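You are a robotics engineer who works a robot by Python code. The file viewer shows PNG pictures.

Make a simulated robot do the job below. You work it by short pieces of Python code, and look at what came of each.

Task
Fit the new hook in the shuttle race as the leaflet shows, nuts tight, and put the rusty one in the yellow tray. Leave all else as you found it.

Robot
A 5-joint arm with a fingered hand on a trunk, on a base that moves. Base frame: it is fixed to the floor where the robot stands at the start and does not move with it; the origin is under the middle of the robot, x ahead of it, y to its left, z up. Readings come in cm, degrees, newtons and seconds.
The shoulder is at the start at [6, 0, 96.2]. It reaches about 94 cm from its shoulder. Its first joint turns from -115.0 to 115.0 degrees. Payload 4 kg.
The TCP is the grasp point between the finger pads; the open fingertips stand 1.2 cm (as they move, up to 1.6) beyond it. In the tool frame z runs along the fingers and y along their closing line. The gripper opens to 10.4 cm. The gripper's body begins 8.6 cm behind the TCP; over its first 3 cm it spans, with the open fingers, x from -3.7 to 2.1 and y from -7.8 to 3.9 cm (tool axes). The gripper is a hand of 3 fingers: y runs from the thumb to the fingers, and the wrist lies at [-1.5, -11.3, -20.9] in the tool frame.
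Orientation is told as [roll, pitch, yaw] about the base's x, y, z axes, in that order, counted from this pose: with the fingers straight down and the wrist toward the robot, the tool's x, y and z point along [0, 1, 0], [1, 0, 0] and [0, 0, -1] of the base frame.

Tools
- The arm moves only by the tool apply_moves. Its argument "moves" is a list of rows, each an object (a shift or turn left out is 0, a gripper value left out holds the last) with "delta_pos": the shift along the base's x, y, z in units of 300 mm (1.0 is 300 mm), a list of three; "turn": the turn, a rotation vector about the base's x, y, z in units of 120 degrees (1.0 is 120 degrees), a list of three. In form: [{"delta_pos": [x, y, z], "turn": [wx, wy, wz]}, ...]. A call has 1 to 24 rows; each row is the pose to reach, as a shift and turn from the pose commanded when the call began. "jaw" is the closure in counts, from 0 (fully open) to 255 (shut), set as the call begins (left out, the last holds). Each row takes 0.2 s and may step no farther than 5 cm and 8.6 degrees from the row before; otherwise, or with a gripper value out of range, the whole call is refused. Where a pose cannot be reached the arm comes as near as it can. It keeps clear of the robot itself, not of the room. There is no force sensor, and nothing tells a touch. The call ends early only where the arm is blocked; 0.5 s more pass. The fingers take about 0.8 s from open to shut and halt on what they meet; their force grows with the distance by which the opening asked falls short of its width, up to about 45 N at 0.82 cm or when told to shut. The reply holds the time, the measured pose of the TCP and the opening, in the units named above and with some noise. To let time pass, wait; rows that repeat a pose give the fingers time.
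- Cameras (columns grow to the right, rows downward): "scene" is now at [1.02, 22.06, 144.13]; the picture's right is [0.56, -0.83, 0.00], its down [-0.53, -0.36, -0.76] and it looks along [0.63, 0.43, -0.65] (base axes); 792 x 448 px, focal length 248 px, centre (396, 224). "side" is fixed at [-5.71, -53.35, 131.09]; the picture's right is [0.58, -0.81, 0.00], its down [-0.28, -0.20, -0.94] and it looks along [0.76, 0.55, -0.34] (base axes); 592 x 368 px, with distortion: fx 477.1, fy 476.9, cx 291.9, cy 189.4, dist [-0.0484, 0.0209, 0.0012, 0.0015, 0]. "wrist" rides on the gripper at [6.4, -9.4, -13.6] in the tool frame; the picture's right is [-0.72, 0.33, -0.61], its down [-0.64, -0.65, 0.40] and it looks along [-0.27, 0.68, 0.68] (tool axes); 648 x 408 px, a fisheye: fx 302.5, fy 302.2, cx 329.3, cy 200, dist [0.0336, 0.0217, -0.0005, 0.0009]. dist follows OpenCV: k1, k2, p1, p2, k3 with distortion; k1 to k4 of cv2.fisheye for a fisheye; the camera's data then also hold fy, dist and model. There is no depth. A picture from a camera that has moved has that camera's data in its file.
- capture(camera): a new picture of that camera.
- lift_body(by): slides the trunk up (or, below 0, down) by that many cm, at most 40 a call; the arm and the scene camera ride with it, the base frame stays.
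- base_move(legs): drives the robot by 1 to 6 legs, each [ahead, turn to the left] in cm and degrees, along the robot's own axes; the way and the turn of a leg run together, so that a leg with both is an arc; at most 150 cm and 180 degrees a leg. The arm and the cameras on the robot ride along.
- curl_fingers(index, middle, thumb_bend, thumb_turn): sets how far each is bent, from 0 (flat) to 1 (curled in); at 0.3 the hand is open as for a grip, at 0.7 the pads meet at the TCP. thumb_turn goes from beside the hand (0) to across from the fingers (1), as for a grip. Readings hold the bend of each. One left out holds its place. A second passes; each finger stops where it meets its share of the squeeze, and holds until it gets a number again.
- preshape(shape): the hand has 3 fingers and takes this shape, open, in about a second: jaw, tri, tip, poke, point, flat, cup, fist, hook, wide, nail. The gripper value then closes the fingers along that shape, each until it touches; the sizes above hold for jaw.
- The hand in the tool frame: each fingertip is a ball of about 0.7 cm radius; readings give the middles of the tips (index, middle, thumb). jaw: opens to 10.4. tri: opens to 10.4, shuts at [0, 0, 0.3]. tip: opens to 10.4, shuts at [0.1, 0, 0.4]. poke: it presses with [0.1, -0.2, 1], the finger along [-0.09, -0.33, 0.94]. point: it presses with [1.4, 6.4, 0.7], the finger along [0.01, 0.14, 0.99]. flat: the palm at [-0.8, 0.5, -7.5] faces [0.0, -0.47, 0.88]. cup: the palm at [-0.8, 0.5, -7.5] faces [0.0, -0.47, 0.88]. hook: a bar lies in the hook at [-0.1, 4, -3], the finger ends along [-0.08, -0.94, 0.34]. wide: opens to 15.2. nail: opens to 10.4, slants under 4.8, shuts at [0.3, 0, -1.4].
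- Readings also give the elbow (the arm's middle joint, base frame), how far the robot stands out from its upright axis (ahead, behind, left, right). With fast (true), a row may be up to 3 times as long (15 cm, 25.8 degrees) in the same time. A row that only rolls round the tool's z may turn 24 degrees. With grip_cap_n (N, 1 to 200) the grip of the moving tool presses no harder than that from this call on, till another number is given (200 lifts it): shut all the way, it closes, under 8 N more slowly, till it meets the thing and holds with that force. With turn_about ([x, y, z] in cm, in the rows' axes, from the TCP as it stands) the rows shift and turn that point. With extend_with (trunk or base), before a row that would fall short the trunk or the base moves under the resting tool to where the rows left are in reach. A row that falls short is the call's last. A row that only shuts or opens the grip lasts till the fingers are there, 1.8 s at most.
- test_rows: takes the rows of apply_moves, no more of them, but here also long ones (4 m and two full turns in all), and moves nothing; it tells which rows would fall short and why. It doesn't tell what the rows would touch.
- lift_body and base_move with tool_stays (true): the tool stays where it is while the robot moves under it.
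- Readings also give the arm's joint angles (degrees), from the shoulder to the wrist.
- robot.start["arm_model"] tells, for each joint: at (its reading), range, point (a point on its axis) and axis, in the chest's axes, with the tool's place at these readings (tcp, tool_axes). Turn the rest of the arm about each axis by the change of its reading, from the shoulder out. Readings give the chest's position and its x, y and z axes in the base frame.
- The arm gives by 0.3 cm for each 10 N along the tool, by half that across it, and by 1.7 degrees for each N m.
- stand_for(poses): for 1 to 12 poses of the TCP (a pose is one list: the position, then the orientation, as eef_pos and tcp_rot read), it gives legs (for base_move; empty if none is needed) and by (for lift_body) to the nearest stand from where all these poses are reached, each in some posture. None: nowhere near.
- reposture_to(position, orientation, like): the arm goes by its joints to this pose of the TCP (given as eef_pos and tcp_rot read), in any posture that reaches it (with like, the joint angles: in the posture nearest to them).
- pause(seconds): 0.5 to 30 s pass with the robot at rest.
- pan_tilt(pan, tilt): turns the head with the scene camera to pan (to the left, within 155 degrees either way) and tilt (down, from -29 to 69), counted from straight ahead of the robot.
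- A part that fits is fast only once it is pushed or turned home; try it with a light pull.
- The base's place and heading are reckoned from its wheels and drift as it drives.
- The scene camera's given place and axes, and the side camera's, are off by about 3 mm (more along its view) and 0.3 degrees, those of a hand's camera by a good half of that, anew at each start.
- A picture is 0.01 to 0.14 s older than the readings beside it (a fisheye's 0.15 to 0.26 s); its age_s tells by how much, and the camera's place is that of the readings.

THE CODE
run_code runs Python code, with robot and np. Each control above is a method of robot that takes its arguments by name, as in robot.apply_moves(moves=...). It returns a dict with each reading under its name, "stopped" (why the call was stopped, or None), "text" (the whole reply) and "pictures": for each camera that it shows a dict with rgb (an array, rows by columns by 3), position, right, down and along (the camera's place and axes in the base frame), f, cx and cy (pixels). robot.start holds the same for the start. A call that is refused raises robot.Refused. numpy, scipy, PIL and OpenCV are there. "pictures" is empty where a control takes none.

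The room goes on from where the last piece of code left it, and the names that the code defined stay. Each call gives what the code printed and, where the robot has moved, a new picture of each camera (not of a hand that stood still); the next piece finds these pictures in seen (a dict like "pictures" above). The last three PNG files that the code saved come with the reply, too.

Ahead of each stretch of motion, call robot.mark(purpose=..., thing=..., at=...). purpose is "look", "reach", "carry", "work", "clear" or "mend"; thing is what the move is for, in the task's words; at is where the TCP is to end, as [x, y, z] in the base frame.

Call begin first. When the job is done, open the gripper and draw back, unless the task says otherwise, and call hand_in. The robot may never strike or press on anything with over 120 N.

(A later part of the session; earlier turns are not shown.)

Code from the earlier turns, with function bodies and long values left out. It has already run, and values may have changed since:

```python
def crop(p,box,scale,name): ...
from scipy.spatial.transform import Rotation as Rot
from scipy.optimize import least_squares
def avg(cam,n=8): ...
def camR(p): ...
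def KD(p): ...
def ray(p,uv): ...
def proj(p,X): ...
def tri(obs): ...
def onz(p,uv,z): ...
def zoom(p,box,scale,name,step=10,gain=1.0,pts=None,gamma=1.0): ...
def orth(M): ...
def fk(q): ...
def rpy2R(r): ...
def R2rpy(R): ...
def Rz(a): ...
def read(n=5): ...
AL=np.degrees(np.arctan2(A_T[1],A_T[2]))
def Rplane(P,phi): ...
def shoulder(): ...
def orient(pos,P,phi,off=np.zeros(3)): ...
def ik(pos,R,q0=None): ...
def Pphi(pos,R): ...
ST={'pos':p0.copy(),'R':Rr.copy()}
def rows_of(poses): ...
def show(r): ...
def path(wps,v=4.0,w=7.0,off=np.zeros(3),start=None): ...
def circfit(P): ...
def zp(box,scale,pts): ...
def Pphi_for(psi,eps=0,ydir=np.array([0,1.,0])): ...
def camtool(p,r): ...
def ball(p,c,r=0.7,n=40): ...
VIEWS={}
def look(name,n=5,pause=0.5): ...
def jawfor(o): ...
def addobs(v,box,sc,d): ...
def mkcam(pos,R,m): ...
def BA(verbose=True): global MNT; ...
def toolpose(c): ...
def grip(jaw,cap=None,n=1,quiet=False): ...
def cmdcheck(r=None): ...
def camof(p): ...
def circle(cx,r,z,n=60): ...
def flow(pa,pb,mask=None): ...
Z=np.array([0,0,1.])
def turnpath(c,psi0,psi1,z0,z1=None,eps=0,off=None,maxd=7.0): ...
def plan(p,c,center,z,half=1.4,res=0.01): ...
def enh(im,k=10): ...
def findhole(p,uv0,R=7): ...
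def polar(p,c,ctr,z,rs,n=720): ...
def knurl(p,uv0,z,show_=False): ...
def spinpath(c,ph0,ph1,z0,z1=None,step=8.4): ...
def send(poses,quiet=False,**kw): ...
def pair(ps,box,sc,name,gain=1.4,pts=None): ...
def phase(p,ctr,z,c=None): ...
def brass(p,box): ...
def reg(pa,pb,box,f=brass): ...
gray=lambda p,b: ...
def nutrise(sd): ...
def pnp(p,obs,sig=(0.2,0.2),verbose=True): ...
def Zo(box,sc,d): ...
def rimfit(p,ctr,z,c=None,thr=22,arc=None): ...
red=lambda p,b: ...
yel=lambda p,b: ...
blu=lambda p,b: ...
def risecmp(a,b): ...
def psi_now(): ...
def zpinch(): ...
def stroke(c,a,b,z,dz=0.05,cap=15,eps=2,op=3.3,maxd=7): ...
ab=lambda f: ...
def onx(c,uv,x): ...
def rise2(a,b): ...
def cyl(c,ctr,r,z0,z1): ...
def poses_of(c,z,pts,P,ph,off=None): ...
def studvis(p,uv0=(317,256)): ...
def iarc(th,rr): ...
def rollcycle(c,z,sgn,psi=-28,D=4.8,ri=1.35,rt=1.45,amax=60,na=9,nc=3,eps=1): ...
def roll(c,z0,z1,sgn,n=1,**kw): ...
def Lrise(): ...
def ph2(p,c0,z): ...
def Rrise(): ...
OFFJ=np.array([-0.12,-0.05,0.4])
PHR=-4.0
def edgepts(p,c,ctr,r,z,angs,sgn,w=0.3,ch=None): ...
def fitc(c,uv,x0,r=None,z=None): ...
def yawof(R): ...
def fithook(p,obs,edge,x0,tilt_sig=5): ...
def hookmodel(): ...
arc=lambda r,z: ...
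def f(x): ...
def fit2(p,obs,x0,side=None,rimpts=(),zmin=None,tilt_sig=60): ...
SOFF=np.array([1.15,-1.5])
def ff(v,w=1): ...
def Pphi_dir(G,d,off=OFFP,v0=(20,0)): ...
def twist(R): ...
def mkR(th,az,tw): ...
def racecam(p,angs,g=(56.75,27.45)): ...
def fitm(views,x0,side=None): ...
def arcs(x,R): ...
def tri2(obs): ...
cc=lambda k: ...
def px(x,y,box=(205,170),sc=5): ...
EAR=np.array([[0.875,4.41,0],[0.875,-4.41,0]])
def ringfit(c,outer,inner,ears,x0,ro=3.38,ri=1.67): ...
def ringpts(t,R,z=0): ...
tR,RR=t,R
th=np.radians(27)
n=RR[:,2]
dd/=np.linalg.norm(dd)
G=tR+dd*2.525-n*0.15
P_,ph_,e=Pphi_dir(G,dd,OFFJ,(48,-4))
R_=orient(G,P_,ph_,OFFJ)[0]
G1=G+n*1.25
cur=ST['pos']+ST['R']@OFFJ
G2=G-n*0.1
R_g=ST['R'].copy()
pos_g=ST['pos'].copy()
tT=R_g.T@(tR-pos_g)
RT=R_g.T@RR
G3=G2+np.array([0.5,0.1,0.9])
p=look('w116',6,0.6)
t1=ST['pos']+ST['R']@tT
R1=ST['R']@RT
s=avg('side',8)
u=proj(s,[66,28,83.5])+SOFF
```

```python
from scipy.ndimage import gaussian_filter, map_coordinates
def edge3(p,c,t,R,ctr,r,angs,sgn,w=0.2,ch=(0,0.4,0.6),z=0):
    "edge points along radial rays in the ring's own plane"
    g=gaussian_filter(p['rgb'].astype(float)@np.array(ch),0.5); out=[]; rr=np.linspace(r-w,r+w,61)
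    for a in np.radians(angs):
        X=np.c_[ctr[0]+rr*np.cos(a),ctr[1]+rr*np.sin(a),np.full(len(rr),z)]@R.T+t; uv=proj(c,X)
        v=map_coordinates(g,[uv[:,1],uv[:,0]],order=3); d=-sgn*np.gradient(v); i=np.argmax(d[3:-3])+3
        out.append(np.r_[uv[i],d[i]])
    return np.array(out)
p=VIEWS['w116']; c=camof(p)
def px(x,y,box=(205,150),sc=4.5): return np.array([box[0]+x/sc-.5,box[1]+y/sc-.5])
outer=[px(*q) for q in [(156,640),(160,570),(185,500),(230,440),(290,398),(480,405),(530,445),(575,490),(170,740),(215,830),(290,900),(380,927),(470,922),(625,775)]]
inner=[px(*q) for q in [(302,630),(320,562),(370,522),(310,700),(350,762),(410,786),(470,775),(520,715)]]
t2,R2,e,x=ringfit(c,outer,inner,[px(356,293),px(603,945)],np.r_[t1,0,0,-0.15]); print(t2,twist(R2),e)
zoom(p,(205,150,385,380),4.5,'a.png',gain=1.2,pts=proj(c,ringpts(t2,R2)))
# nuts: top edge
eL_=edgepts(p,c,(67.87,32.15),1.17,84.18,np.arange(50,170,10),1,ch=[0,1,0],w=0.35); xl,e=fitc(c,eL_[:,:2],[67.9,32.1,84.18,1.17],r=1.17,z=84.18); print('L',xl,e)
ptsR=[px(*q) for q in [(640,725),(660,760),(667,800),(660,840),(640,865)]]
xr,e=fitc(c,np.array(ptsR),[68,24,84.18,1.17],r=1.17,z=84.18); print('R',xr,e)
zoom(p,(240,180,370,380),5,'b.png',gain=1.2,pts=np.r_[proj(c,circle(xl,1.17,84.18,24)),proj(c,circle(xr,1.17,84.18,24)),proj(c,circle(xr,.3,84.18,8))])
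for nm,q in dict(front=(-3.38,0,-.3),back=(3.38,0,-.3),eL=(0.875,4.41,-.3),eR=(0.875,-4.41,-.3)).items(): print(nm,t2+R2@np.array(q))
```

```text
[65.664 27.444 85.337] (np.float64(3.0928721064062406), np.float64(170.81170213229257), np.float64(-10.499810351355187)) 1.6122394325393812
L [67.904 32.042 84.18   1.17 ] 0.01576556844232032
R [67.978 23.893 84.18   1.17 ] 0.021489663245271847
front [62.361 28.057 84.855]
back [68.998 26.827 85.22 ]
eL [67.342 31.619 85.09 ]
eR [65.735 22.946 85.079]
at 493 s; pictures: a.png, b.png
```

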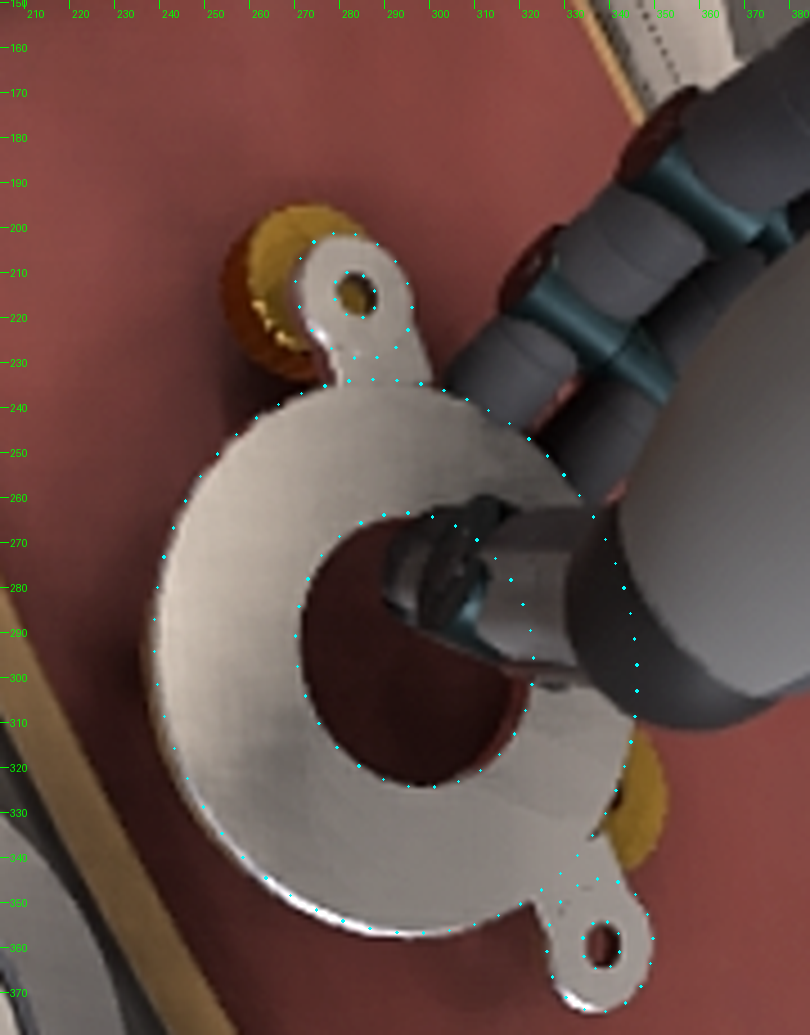

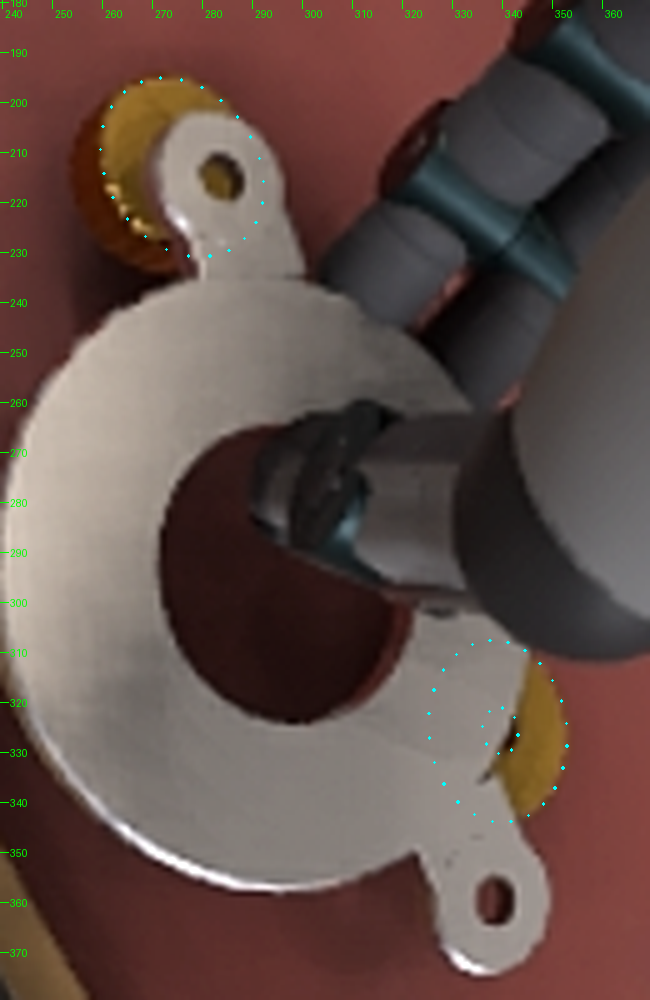

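```python
tT=ST['R'].T@(t2-ST['pos']); RT=ST['R'].T@R2
def ringpose_cmd(tgt,P,ph):
    R=orient(tgt,P,ph,tT)[0]; return R@RT
tgt=np.array([67.68,27.97,84.48])
def f(v):
    Rr=ringpose_cmd(tgt,*v); return [twist(Rr)[2]+7.2, np.degrees(Rr[2,0])]
v=least_squares(f,[AL,-6]).x; Rr=ringpose_cmd(tgt,*v); print(v,twist(Rr))
for nm,q in dict(front=(-3.38,0,-.3),back=(3.38,0,-.3),L=(0,3.3,-.3),R=(0,-3.3,-.3),eL=(0.875,4.41,-.3),eR=(0.875,-4.41,-.3)).items(): print(nm,tgt+Rr@np.array(q))
robot.mark(purpose='mend',thing='cover ring',at=(tgt+np.array([2.2,1.1,0])).round(1).tolist())
r=send(path([(tgt+np.array([-0.3,0,0.85]),v[0],v[1],0.5),(tgt+Z*0.6,v[0],v[1],0.3),(tgt+Z*0.22,v[0],v[1],0.2)],off=tT,w=2))
p=look('w117',6,0.5)
print(p['r']['fingertips'],p['r']['bend'])
t1=ST['pos']+ST['R']@tT; R1=ST['R']@RT; print(t1,twist(R1))
zoom(p,(205,150,385,380),4.5,'a.png',gain=1.2,pts=proj(camof(p),ringpts(t1,R1)))
s=avg('side',8); u=proj(s,[67,28,83.5])+SOFF
zoom(s,(int(u[0])-30,int(u[1])-25,int(u[0])+30,int(u[1])+20),16,'b.png',gain=1.3)
```

```text
[31.939 -7.496] (np.float64(4.474343782033605), np.float64(82.79999999989313), np.float64(-7.199999999992709))
front [64.324 28.37  84.181]
back [71.03  27.523 84.181]
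L [68.089 31.211 83.923]
R [67.265 24.683 84.438]
eL [69.096 32.199 83.837]
eR [67.994 23.475 84.525]
{'stopped': None, 'time': 494.6, 'eef_pos': [69.88, 29.62, 84.77], 'tcp_rot': [-3.9, 5.3, 29.9], 'opening': 1.16, 'bend': [0.67, 0.66, 0.65, 1.0], 'fingertips': [[0.54, 1.22, 0.23], [-1.16, 1.15, 0.49], [-0.01, -1.37, 0.26]], 'joint angles': [-24.0, 46.0, 0.0, 67.0, 0.0, 35.1, -7.4], 'chest position': [0.03, 0.08, 96.18]}
 err pos [ 0.046  0.217 -0.018] rot [ 0.048  0.065 -0.043]
{'stopped': None, 'time': 495.1, 'eef_pos': [69.88, 29.61, 84.78], 'tcp_rot': [-3.9, 5.3, 29.9], 'opening': 1.16, 'bend': [0.67, 0.66, 0.65, 1.0], 'fingertips': [[0.54, 1.22, 0.23], [-1.16, 1.15, 0.49], [-0.01, -1.37, 0.26]], 'joint angles': [-24.0, 46.0, 0.0, 67.0, 0.0, 35.1, -7.4], 'chest position': [0.03, 0.08, 96.18]}
 err pos [ 0.046  0.207 -0.008] rot [ 0.048  0.065 -0.043]
 cam in cmd tool [  6.547  -9.199 -13.61 ]
[[0.54, 1.22, 0.23], [-1.16, 1.15, 0.49], [-0.01, -1.37, 0.26]] [0.67, 0.66, 0.65, 1.0]
[67.68 27.97 84.7 ] (np.float64(4.474343782033605), np.float64(82.79999999989313), np.float64(-7.199999999992709))
at 495 s; pictures: scene, wrist, side, a.png, b.png
```

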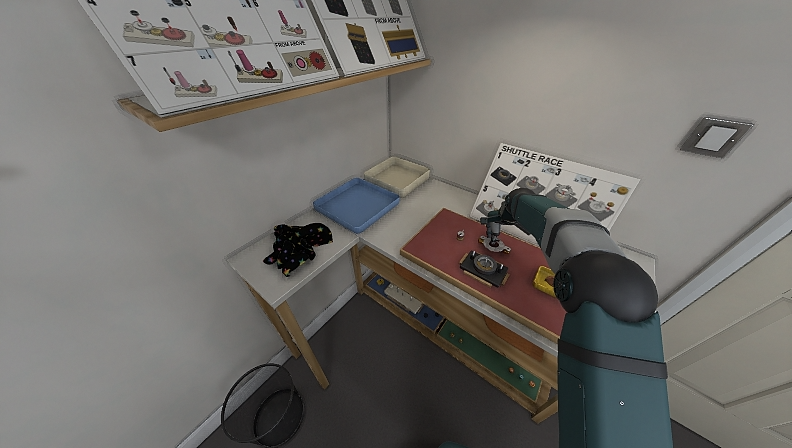

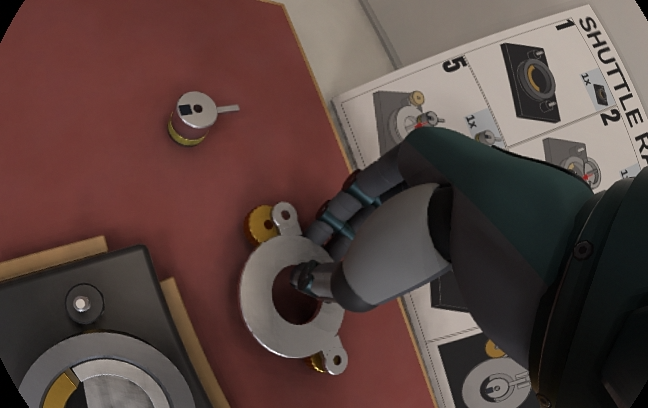

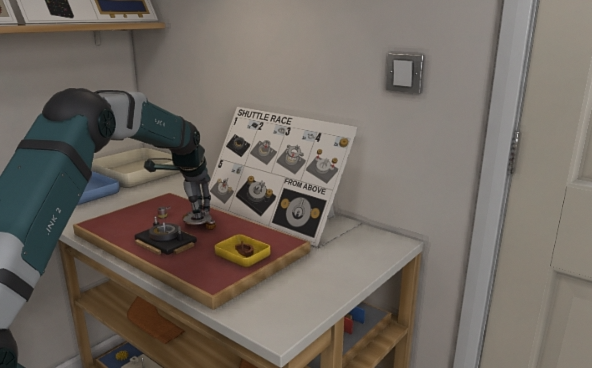

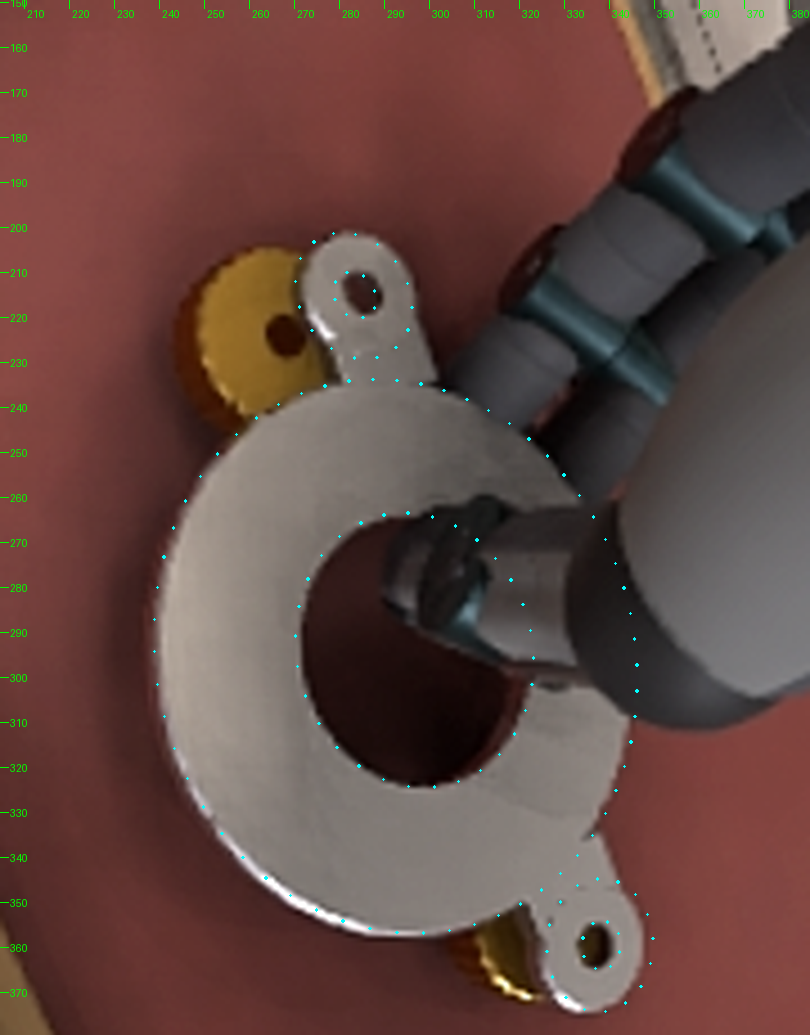

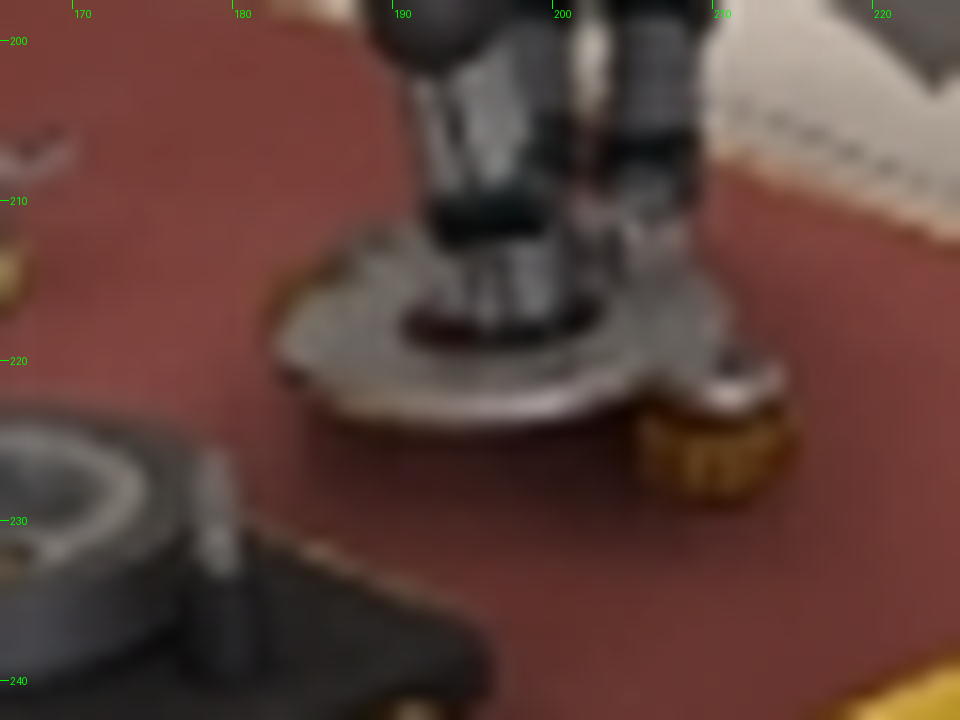

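```python
def autofit(p,c,t,R,oa,ia,ears=(0,1),it=2,verbose=True):
    for k in range(it):
        eo=edge3(p,c,t,R,(0,0),3.38,oa,1,w=0.2 if k==0 else 0.12); ei=edge3(p,c,t,R,(0,0),1.67,ia,-1,w=0.2 if k==0 else 0.12)
        es=[None,None]
        for j in ears:
            ee=edge3(p,c,t,R,EAR[j],0.31,np.arange(0,360,30),-1,w=0.2,ch=(0,0,1)); es[j]=ee[:,:2].mean(0)
            ee=edge3(p,c,t,R,(R.T@(onz(c,es[j],(t+R@EAR[j])[2])-t))[:2],0.31,np.arange(0,360,30),-1,w=0.15,ch=(0,0,1)); es[j]=ee[:,:2].mean(0)
        t,R,e,x=ringfit(c,eo[:,:2],ei[:,:2],es,np.r_[t,Rot.from_matrix(R).as_rotvec()])
    if verbose: print('ring',t,np.round(twist(R),2),'res',round(e,2),'ear px',es)
    return t,R,es
p=VIEWS['w117']; c=camof(p)
t2,R2,es=autofit(p,c,t1,R1,np.r_[30:60:8,110:170:8,-60:-30:8],np.r_[110:300:12])
for nm,q in dict(front=(-3.38,0,-.3),back=(3.38,0,-.3),L=(0,3.3,-.3),R=(0,-3.3,-.3),eL=(0.875,4.41,-.3),eR=(0.875,-4.41,-.3)).items(): print(nm,t2+R2@np.array(q))
print('left nut hole',onz(c,px(286,336),84.18))
pts=[px(*q) for q in [(290,250),(255,250),(220,275),(200,320),(203,370),(225,405)]]
print(fitc(c,np.array(pts),[67.9,32.1,84.18,1.17],r=1.17,z=84.18))
zoom(p,(235,185,365,380),5,'a.png',gain=1.2,pts=np.r_[proj(c,ringpts(t2,R2)),proj(c,circle(xl,1.17,84.18,24)),proj(c,circle(xr,1.17,84.18,24)),proj(c,circle(xl,.3,84.18,8))])
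```

```text
ring [67.718 27.945 84.65 ] [ 3.33 54.1  -7.56] res 1.34 ear px [array([285.024, 214.728]), array([336.694, 359.68 ])]
front [64.359 28.378 84.444]
back [71.057 27.484 84.258]
L [68.14  31.198 84.182]
R [67.277 24.664 84.519]
eL [69.152 32.182 84.101]
eR [67.999 23.449 84.552]
left nut hole [68.024 32.063 84.18 ]
(array([67.971, 32.012, 84.18 ,  1.17 ]), np.float64(0.02463114262110714))
at 495 s; pictures: a.png
```

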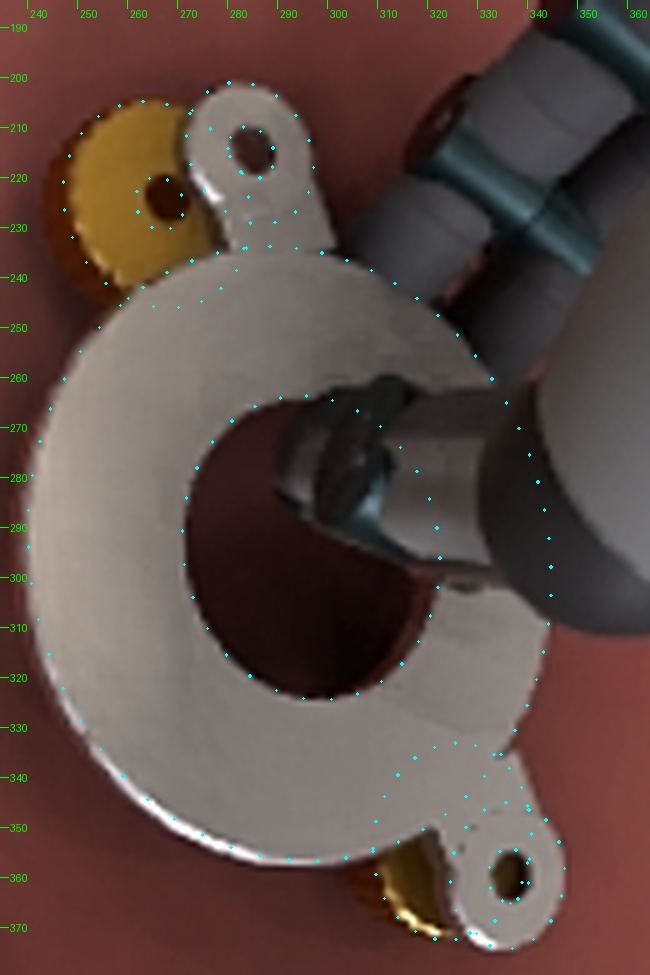

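```python
tT=ST['R'].T@(t2-ST['pos']); RT=ST['R'].T@R2
tg=np.array([67.6,27.99,84.53])
Rr=ringpose_cmd(tg,33.8,-7.0); print(twist(Rr))
for nm,q in dict(front=(-3.38,0,-.3),back=(3.38,0,-.3),L=(0,3.3,-.3),R=(0,-3.3,-.3),eL=(0.875,4.41,-.3),eR=(0.875,-4.41,-.3)).items(): print(nm,tg+Rr@np.array(q))
r=send(path([(tg,33.8,-7.0,0.1)],off=tT,w=1.5),quiet=True)
r=grip(jawfor(2.7),10,n=3)
cur=ST['pos']+ST['R']@OFFJ
robot.mark(purpose='mend',thing='cover ring',at=[67.55,28.0,86.4])
r=send(path([(cur+Z*0.8,None,None,0.4),(cur+Z*2.1,AL-1,-5.5,0.7)],off=OFFJ))
r=send(path([(np.array([67.55,28.03,86.45]),AL,PHR,0.7)],off=OFFJ),jaw=jawfor(8.1))
p=look('w118',6,0.8); c=camof(p)
print(p['r']['fingertips'],p['r']['bend'])
t1=np.array([67.6,27.97,84.48]); R1=Rz(-7.5)
zoom(p,(205,150,385,380),4.5,'a.png',gain=1.2,pts=proj(camof(p),ringpts(t1,R1)))
s=avg('side',8); u=proj(s,[67,28,83.5])+SOFF
zoom(s,(int(u[0])-30,int(u[1])-25,int(u[0])+30,int(u[1])+20),16,'b.png',gain=1.3,pts=proj(s,ringpts(t1,R1))+SOFF)
```

```text
(np.float64(1.7254330355995298), np.float64(77.50080158985585), np.float64(-7.9670680885052985))
front [64.251 28.45  84.238]
back [70.945 27.513 84.222]
L [68.055 31.248 84.131]
R [67.141 24.714 84.329]
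eL [69.075 32.225 84.096]
eR [67.854 23.494 84.36 ]
{'stopped': None, 'time': 497.1, 'eef_pos': [69.8, 29.64, 84.63], 'tcp_rot': [-3.8, 3.5, 29.4], 'opening': 2.82, 'bend': [0.6, 0.6, 0.59, 1.0], 'fingertips': [[0.54, 2.02, 0.42], [-1.14, 2.2, 0.38], [0.01, -2.21, 0.34]], 'joint angles': [-24.0, 44.7, 0.0, 69.9, 0.0, 31.7, -6.8], 'chest position': [0.03, 0.08, 96.18]}
 err pos [ 0.08   0.21  -0.122] rot [ 0.027  0.143 -0.164]
{'stopped': None, 'time': 498.4, 'eef_pos': [69.88, 29.68, 86.72], 'tcp_rot': [-3.1, 1.2, 28.1], 'opening': 2.82, 'bend': [0.6, 0.6, 0.59, 1.0], 'fingertips': [[0.54, 2.02, 0.42], [-1.14, 2.2, 0.38], [0.01, -2.21, 0.34]], 'joint angles': [-23.9, 42.3, 0.0, 71.5, 0.0, 30.4, -5.3], 'chest position': [0.04, 0.08, 96.18]}
 err pos [ 0.168  0.261 -0.136] rot [ 0.079  0.129 -0.172]
{'stopped': None, 'time': 499.6, 'eef_pos': [67.72, 28.39, 86.8], 'tcp_rot': [-2.4, 0.1, 26.8], 'opening': 8.07, 'bend': [0.39, 0.39, 0.39, 0.99], 'fingertips': [[0.64, 4.85, 0.41], [-1.1, 4.76, 0.4], [0.03, -4.87, 0.31]], 'joint angles': [-23.6, 37.2, 0.0, 80.5, 0.0, 25.4, -4.0], 'chest position': [0.03, 0.07, 96.18]}
 err pos [ 0.187  0.215 -0.045] rot [-0.01   0.032  0.024]
{'stopped': None, 'time': 500.4, 'eef_pos': [67.72, 28.4, 86.79], 'tcp_rot': [-2.4, 0.1, 26.8], 'opening': 8.07, 'bend': [0.39, 0.39, 0.39, 0.99], 'fingertips': [[0.64, 4.85, 0.41], [-1.1, 4.76, 0.4], [0.03, -4.87, 0.31]], 'joint angles': [-23.6, 37.2, 0.0, 80.5, 0.0, 25.3, -4.0], 'chest position': [0.02, 0.08, 96.18]}
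 err pos [ 0.187  0.225 -0.055] rot [-0.01   0.032  0.024]
 cam in cmd tool [  6.239  -9.065 -13.529]
[[0.64, 4.85, 0.41], [-1.1, 4.76, 0.4], [0.03, -4.87, 0.31]] [0.39, 0.39, 0.39, 0.99]
at 500 s; pictures: scene, wrist, side, a.png, b.png
```

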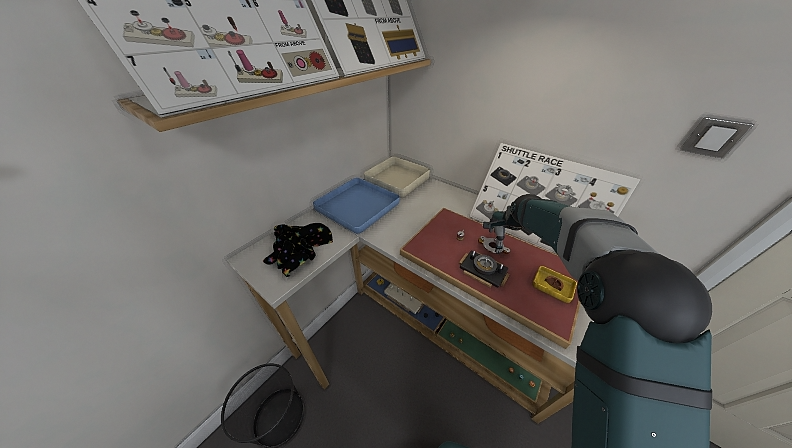

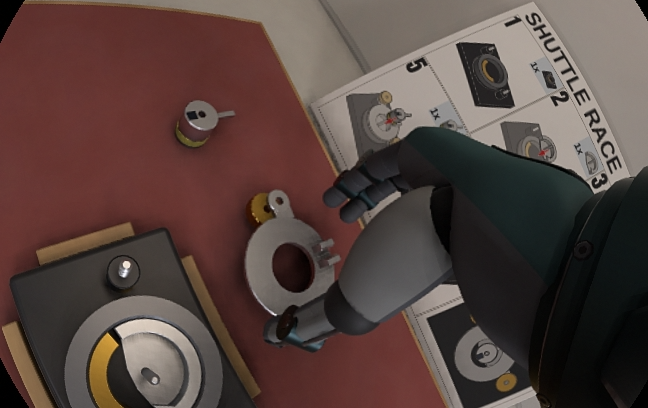

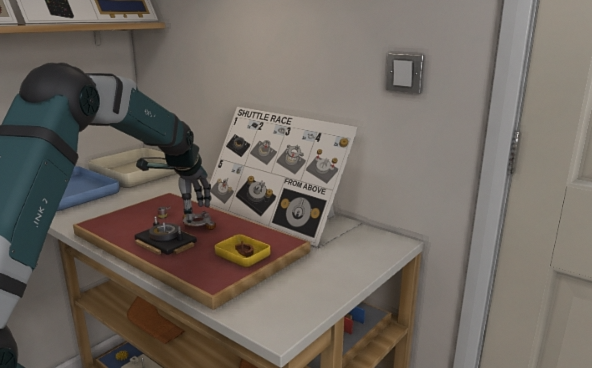

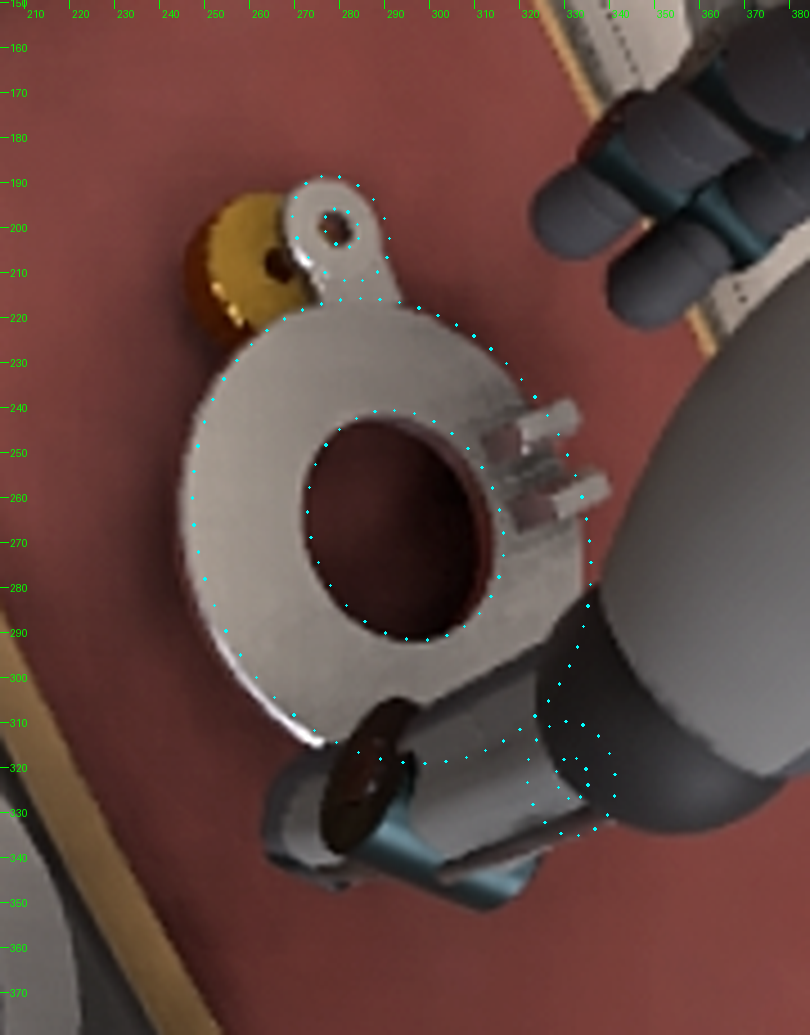

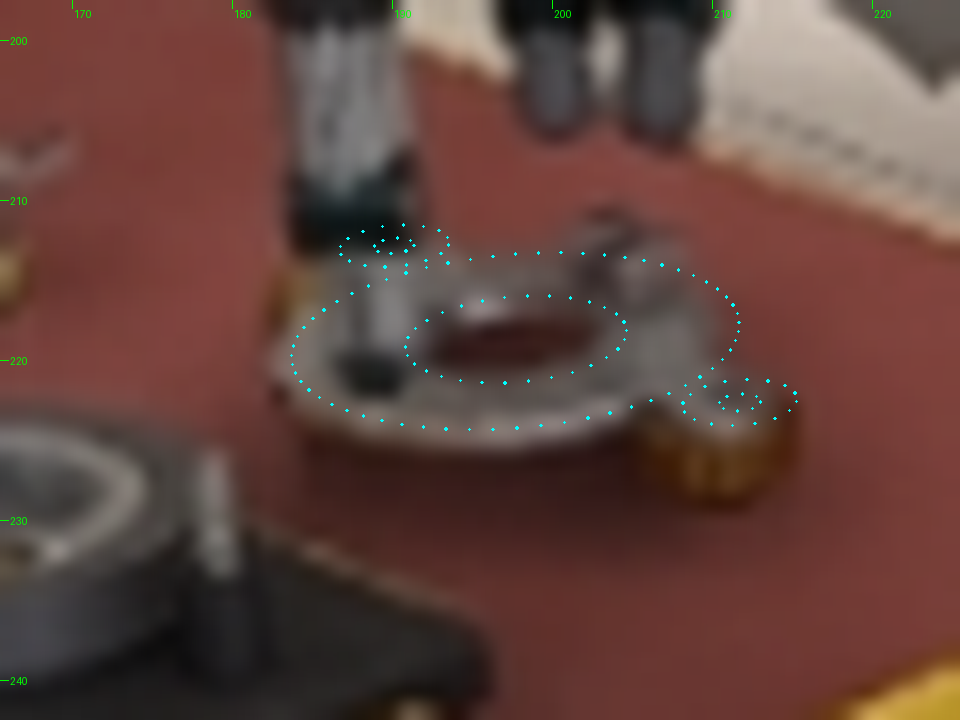

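```python
def levelfit(p,c,z,x0,oa=np.r_[100:165:6,20:66:8],ia=np.r_[60:270:10],verbose=True):
    "level ring at top height z: centre and heading from rim, hole and left ear"
    x=np.array(x0,float)
    for k in range(3):
        t=np.r_[x[:2],z]; R=Rz(x[2])
        eo=edge3(p,c,t,R,(0,0),3.38,oa,1,w=0.2 if k==0 else 0.12); ei=edge3(p,c,t,R,(0,0),1.67,ia,-1,w=0.2 if k==0 else 0.12)
        ee=edge3(p,c,t,R,EAR[0],0.31,np.arange(0,360,20),-1,w=0.18,ch=(0,0,1)); eh=ee[:,:2].mean(0)
        Qo=onz(c,eo[:,:2],z)[:,:2]; Qi=onz(c,ei[:,:2],z)[:,:2]; E=onz(c,eh,z)[:2]
        f=lambda v:np.r_[np.linalg.norm(Qo-v[:2],axis=1)-v[2],np.linalg.norm(Qi-v[:2],axis=1)-v[3],0.5*(v[2]-3.38),0.5*(v[3]-1.67)]
        s_=least_squares(f,np.r_[x[:2],3.38,1.67],loss='soft_l1',f_scale=0.02); v=s_.x; d=E-v[:2]
        x=np.r_[v[:2],np.degrees(np.arctan2(d[1],d[0])-np.arctan2(EAR[0][1],EAR[0][0]))]
    if verbose: print('centre',v[:2].round(3),'r',v[2:].round(3),'yaw %.2f'%x[2],'ear',E.round(3),'dist %.3f'%np.linalg.norm(d),'res %.3f'%np.std(s_.fun),'earpx',eh.round(2))
    return x,E
for k,z,x0 in(('w118',84.48,(67.5,27.97,-7.5)),('w112',84.48,(67.55,28.05,-7)),('w77',84.48,(67.55,28.05,-7)),('w73',86.27,(56.78,27.5,-3))):
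    print(k,end=' '); x,E=levelfit(VIEWS[k],camof(VIEWS[k]),z,x0)
    if k=='w118': xp=x
```

```text
w118 centre [67.439 27.977] r [3.386 1.636] yaw -7.94 ear [68.918 32.235] dist 4.508 res 0.026 earpx [279.09 200.59]
w112 centre [67.375 27.908] r [3.373 1.63 ] yaw -7.00 ear [68.785 32.192] dist 4.509 res 0.019 earpx [296.72 188.87]
w77 centre [67.396 27.947] r [3.37 1.63] yaw -6.67 ear [68.776 32.223] dist 4.494 res 0.025 earpx [296.61 188.37]
w73 centre [56.533 27.471] r [3.346 1.612] yaw -5.51 ear [57.831 31.788] dist 4.508 res 0.031 earpx [298.49 187.63]
at 500 s; pictures: none, as the robot has not moved
```

```python
def inplane(c,uv,t,R):
    d=np.atleast_2d(ray(c,np.atleast_2d(uv))); n=R[:,2]; X=c['position']+d*(((t-c['position'])@n)/(d@n))[:,None]; return ((X-t)@R)[:,:2]
def circfit(Q,r=None):
    f=lambda v:np.linalg.norm(Q-v[:2],axis=1)-(v[2] if r is None else r)
    s_=least_squares(f,np.r_[Q.mean(0)*0,1.0],loss='soft_l1',f_scale=0.02); return s_.x,np.std(s_.fun)
def holec(p,c,t,R,e0,r=0.31):
    e=np.array(e0[:2],float)
    for w_ in(0.2,0.14,0.12):
        ee=edge3(p,c,t,R,e,r,np.arange(0,360,15),-1,w=w_,ch=(0,0,1)); Q=inplane(c,ee[:,:2],t,R)
        v,_=circfit(Q-e); e=e+v[:2]
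    return e,v[2]
P116=(np.array([65.664,27.444,85.337]),Rot.from_rotvec([0,0,0]).as_matrix())
for k in('w114','w115','w116','w117'):
    p=VIEWS[k]; c=camof(p)
    if k in('w114','w115'): t,R=tR,RR
    elif k=='w116':
        t=np.array([65.664,27.444,85.337]); a=np.radians(170.8); R=Rot.from_rotvec(np.radians(3.09)*np.array([-np.sin(a),np.cos(a),0])).as_matrix()@Rz(-10.5)
    else: t,R=t2,R2
    t,R,es=autofit(p,c,t,R,np.r_[35:60:8,110:165:6,-50:-30:8] if k!='w114' else np.r_[35:60:8,110:160:6,230:260:8],np.r_[110:300:10])
    vi,e1=circfit(inplane(c,edge3(p,c,t,R,(0,0),1.65,np.r_[110:290:6],-1,w=0.12)[:,:2],t,R),1.635)
    a,ra=holec(p,c,t,R,EAR[0]); b,rb=holec(p,c,t,R,EAR[1])
    a=a-vi[:2]; b=b-vi[:2]; yd=(a-b)/np.linalg.norm(a-b); xd=np.array([yd[1],-yd[0]])
    print(k,'inner centre',vi[:2].round(3),round(e1,3),'earL',(a@xd).round(3),(a@yd).round(3),'earR',(b@xd).round(3),(b@yd).round(3),'r',round(ra,3),round(rb,3))
for k,z,x0 in(('w118',84.48,(67.44,27.97,-7.9)),('w112',84.48,(67.38,27.9,-7)),('w77',84.48,(67.4,27.95,-6.7)),('w73',86.27,(56.53,27.47,-5.5))):
    p=VIEWS[k]; c=camof(p); t=np.r_[x0[:2],z]; R=Rz(x0[2])
    Q=inplane(c,edge3(p,c,t,R,(0,0),1.65,np.r_[90:290:6],-1,w=0.12)[:,:2],t,R); vi,e1=circfit(Q,1.635); vf,_=circfit(Q)
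    a,ra=holec(p,c,t,R,EAR[0]); a=a-vi[:2]; a=(R@np.r_[a,0])[:2]
    print(k,'centre',(t+R@np.r_[vi[:2],0]).round(3),'r free',vf[2].round(3),'ear',a.round(3),'angle %.2f'%np.degrees(np.arctan2(a[1],a[0])),'dist %.3f'%np.linalg.norm(a),'hand yaw cmd %.2f'%yawof(p['cmd'][1]),p['r']['tcp_rot'])
```

```text
ring [65.266 27.31  83.993] [  13.55 -175.68   -8.25] res 1.06 ear px [array([269.193, 224.206]), array([330.533, 357.294])]
w114 inner centre [-0.037  0.002] 0.01 earL 0.929 4.425 earR 0.929 -4.429 r 0.288 0.291
ring [65.332 27.302 83.943] [  13.18 -174.82   -8.36] res 1.09 ear px [array([280.737, 216.358]), array([345.639, 356.714])]
w115 inner centre [-0.044 -0.015] 0.012 earL 0.964 4.446 earR 0.964 -4.446 r 0.29 0.289
ring [65.704 27.415 85.306] [   2.21 -179.62  -10.42] res 1.49 ear px [array([283.979, 215.085]), array([338.407, 359.649])]
w116 inner centre [-0.036 -0.011] 0.016 earL 0.934 4.441 earR 0.934 -4.433 r 0.292 0.293
ring [67.691 27.959 84.697] [ 3.65 44.7  -7.67] res 1.38 ear px [array([285.109, 214.65 ]), array([336.598, 359.788])]
w117 inner centre [-0.033 -0.021] 0.009 earL 0.943 4.431 earR 0.943 -4.409 r 0.293 0.289
w118 centre [67.443 27.983 84.48 ] r free 1.641 ear [1.478 4.265] angle 70.88 dist 4.514 hand yaw cmd 26.78 [-2.4, 0.1, 26.8]
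w112 centre [67.386 27.908 84.48 ] r free 1.628 ear [1.38 4.3 ] angle 72.20 dist 4.516 hand yaw cmd 26.79 [-2.6, 0.1, 27.0]
w77 centre [67.409 27.944 84.48 ] r free 1.635 ear [1.342 4.288] angle 72.62 dist 4.493 hand yaw cmd 26.80 [-2.5, -0.1, 26.9]
w73 centre [56.572 27.468 86.27 ] r free 1.617 ear [1.194 4.324] angle 74.56 dist 4.486 hand yaw cmd 30.61 [-2.4, 0.2, 30.6]
at 500 s; pictures: none, as the robot has not moved
```

```python
EAR=np.array([[0.94,4.43,0],[0.94,-4.43,0]])
def ringlevel(p,c,z,x0,verbose=True):
    t=np.r_[x0[:2],z]; R=Rz(x0[2])
    for w_ in(0.22,0.12):
        Q=inplane(c,edge3(p,c,t,R,(0,0),1.64,np.r_[90:290:6],-1,w=w_)[:,:2],t,R); vi,e1=circfit(Q,1.635); t=t+R@np.r_[vi[:2],0]
    vf,_=circfit(Q); a,ra=holec(p,c,t,R,EAR[0]); a=(R@np.r_[a,0])[:2]; yaw=np.degrees(np.arctan2(a[1],a[0]))-78.02
    if verbose: print('ring centre',t.round(3),'r free %.3f'%vf[2],'res %.3f'%e1,'yaw %.2f'%yaw,'dist %.3f'%np.linalg.norm(a),'earL',(t[:2]+a).round(3),'earR',(t+Rz(yaw)@EAR[1])[:2].round(3),'earpx',proj(c,np.r_[t[:2]+a,z]).round(2))
    return t,yaw
Gp=np.array([67.62,28.08,84.24])
robot.mark(purpose='reach',thing='cover ring',at=Gp.round(1).tolist())
r=send(path([(Gp+Z*0.7,AL,PHR,0.8),(Gp,AL,PHR,0.35)],off=OFFJ),jaw=jawfor(7.6))
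r=grip(255,8,n=3)
p=look('w119',6,0.6); c=camof(p)
t,yaw=ringlevel(p,c,84.48,(67.44,27.98,-7.1))
zoom(p,(205,150,385,380),4.5,'a.png',gain=1.2,pts=proj(c,ringpts(t,Rz(yaw))))
s=avg('side',8); u=proj(s,[67,28,83.5])+SOFF
zoom(s,(int(u[0])-30,int(u[1])-25,int(u[0])+30,int(u[1])+20),16,'b.png',gain=1.3)
```

```text
{'stopped': None, 'time': 501.6, 'eef_pos': [67.73, 28.32, 84.68], 'tcp_rot': [-2.4, 0.1, 26.8], 'opening': 7.53, 'bend': [0.41, 0.41, 0.42, 0.99], 'fingertips': [[0.62, 4.5, 0.4], [-1.1, 4.43, 0.4], [0.04, -4.44, 0.25]], 'joint angles': [-23.6, 38.9, 0.0, 81.5, 0.0, 22.7, -3.9], 'chest position': [0.03, 0.08, 96.18]}
 err pos [0.127 0.095 0.045] rot [-0.01   0.032  0.009]
{'stopped': None, 'time': 503.0, 'eef_pos': [67.73, 28.32, 84.7], 'tcp_rot': [-2.4, 0.1, 26.8], 'opening': 6.16, 'bend': [0.46, 0.46, 0.46, 1.0], 'fingertips': [[0.63, 3.85, 0.37], [-1.04, 3.78, 0.45], [0.07, -3.8, 0.24]], 'joint angles': [-23.6, 38.9, 0.0, 81.5, 0.0, 22.7, -3.9], 'chest position': [0.03, 0.07, 96.18]}
 err pos [0.127 0.095 0.065] rot [-0.01   0.032  0.009]
{'stopped': None, 'time': 503.6, 'eef_pos': [67.73, 28.33, 84.7], 'tcp_rot': [-2.4, 0.1, 26.8], 'opening': 6.21, 'bend': [0.46, 0.46, 0.46, 1.0], 'fingertips': [[0.63, 3.85, 0.37], [-1.04, 3.78, 0.45], [0.01, -3.91, 0.25]], 'joint angles': [-23.6, 38.9, 0.0, 81.4, 0.0, 22.7, -4.0], 'chest position': [0.02, 0.08, 96.18]}
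 err pos [0.127 0.105 0.065] rot [-0.01   0.032  0.009]
 cam in cmd tool [  6.387  -9.135 -13.585]
ring centre [67.753 28.047 84.48 ] r free 1.631 res 0.014 yaw -8.16 dist 4.528 earL [69.312 32.299] earR [68.054 23.529] earpx [301.42 185.67]
at 504 s; pictures: scene, wrist, side, a.png, b.png
```

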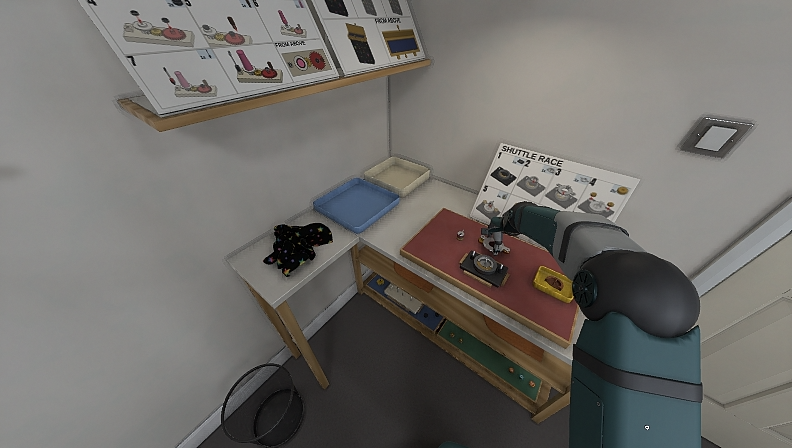

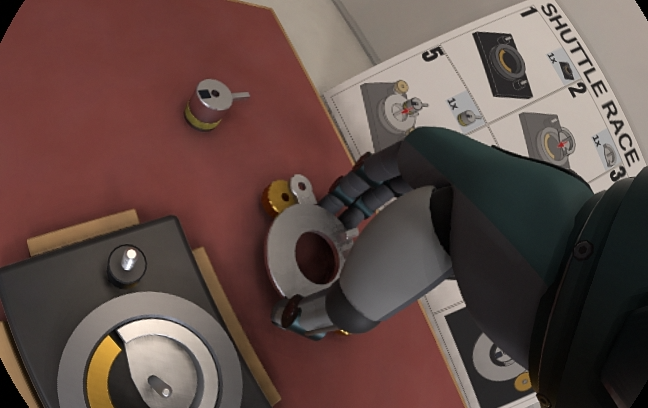

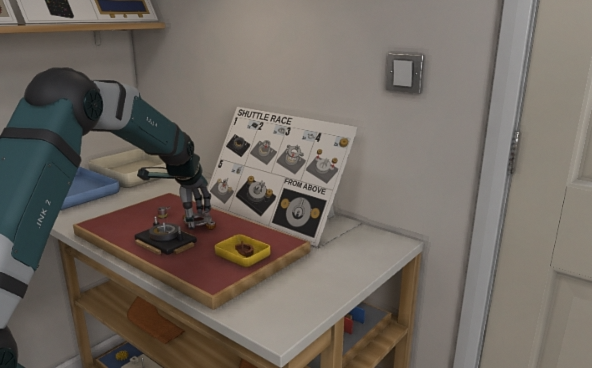

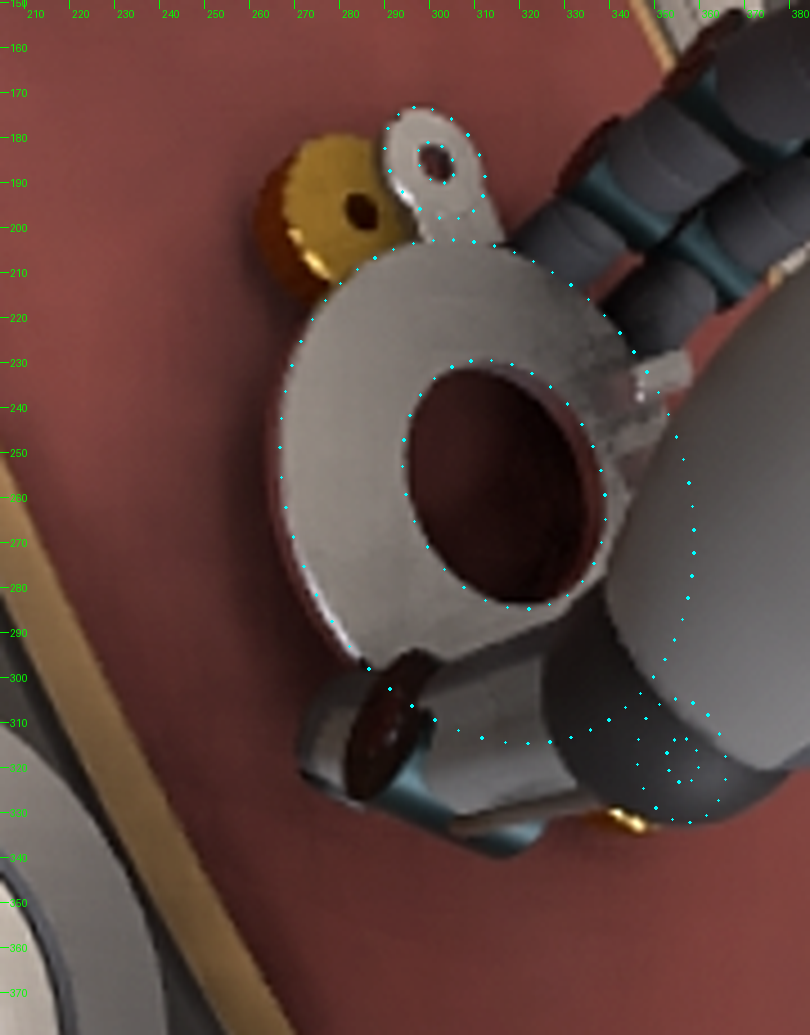

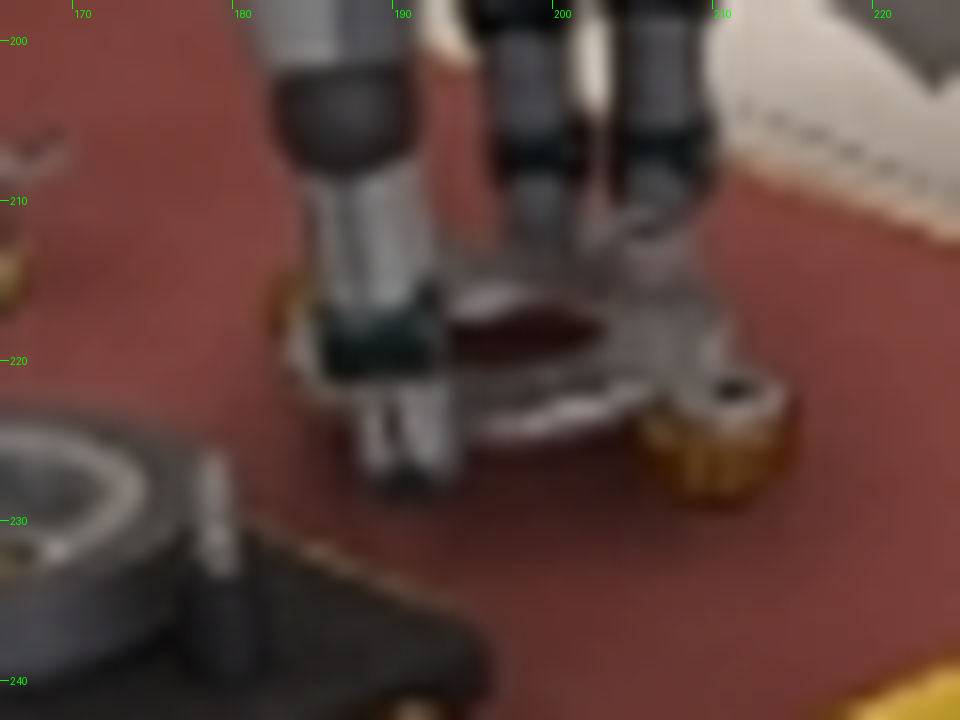

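```python
tT=ST['R'].T@(t-ST['pos']); RT=ST['R'].T@Rz(yaw); print(tT,twist(RT@np.diag([1,-1,-1])))
Ct=np.array([56.87,27.5,0])
robot.mark(purpose='carry',thing='cover ring',at=[56.8,27.6,86.4])
r=send(path([(t+Z*0.25,AL,PHR,0.25),(t+Z*0.9,AL,PHR,0.5)],off=tT))
assert 5.9<r['opening']<6.35
r=send(path([(t+np.array([-0.8,0,3.3]),AL,PHR,1.2),(t+np.array([-3,-0.1,4.7]),AL,PHR,1.4),(Ct+np.array([1,0,89.2]),AL,PHR,1.8),(Ct+Z*88.5,AL,PHR,0.6)],off=tT))
p=look('w120',8,0.7); c=camof(p)
t1=ST['pos']+ST['R']@tT; R1=ST['R']@RT; print(t1,twist(R1))
zoom(p,(205,150,385,380),4.5,'a.png',gain=1.2,pts=proj(c,ringpts(t1,R1)))
s=avg('side',10); u=proj(s,[57,27.5,87])+SOFF
zoom(s,(int(u[0])-30,int(u[1])-25,int(u[0])+30,int(u[1])+20),16,'b.png',gain=1.3)
sc=avg('scene',10); u=proj(sc,[57,27.5,87])
zoom(sc,(int(u[0])-30,int(u[1])-25,int(u[0])+30,int(u[1])+20),16,'c.png',gain=1.1)
```

```text
[-0.219  0.053  0.164] (np.float64(2.406900711892759), np.float64(1.5940999825643511), np.float64(124.95220395180633))
{'stopped': None, 'time': 504.5, 'eef_pos': [67.6, 28.51, 85.43], 'tcp_rot': [-2.4, 0.2, 26.8], 'opening': 6.21, 'bend': [0.46, 0.46, 0.46, 0.99], 'fingertips': [[0.63, 3.85, 0.37], [-1.04, 3.78, 0.45], [0.01, -3.91, 0.25]], 'joint angles': [-23.7, 38.2, 0.0, 81.1, 0.0, 23.8, -3.9], 'chest position': [0.03, 0.08, 96.18]}
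 err pos [-0.003  0.285 -0.105] rot [-0.055  0.121  0.009]
{'stopped': None, 'time': 507.5, 'eef_pos': [56.74, 27.57, 88.72], 'tcp_rot': [-2.5, 0.2, 30.6], 'opening': 6.13, 'bend': [0.46, 0.46, 0.47, 0.99], 'fingertips': [[0.63, 3.85, 0.37], [-1.04, 3.78, 0.45], [0.1, -3.92, 0.32]], 'joint angles': [-27.3, 20.4, 0.0, 104.3, 0.0, 18.5, -4.1], 'chest position': [0.03, 0.08, 96.18]}
 err pos [ 0.031 -0.097  0.065] rot [-0.149  0.067 -0.004]
{'stopped': None, 'time': 508.2, 'eef_pos': [56.74, 27.6, 88.68], 'tcp_rot': [-2.5, 0.2, 30.6], 'opening': 6.13, 'bend': [0.46, 0.46, 0.47, 0.99], 'fingertips': [[0.63, 3.85, 0.37], [-1.04, 3.78, 0.45], [0.1, -3.92, 0.32]], 'joint angles': [-27.4, 20.4, 0.0, 104.3, 0.0, 18.4, -4.1], 'chest position': [0.03, 0.08, 96.18]}
 err pos [ 0.031 -0.067  0.025] rot [-0.149  0.067 -0.004]
 cam in cmd tool [  6.391  -9.193 -13.535]
[56.87 27.5  88.5 ] (np.float64(0.0), np.float64(67.93107061972583), np.float64(-4.346264432922617))
at 508 s; pictures: scene, wrist, side, a.png, b.png, c.png
```

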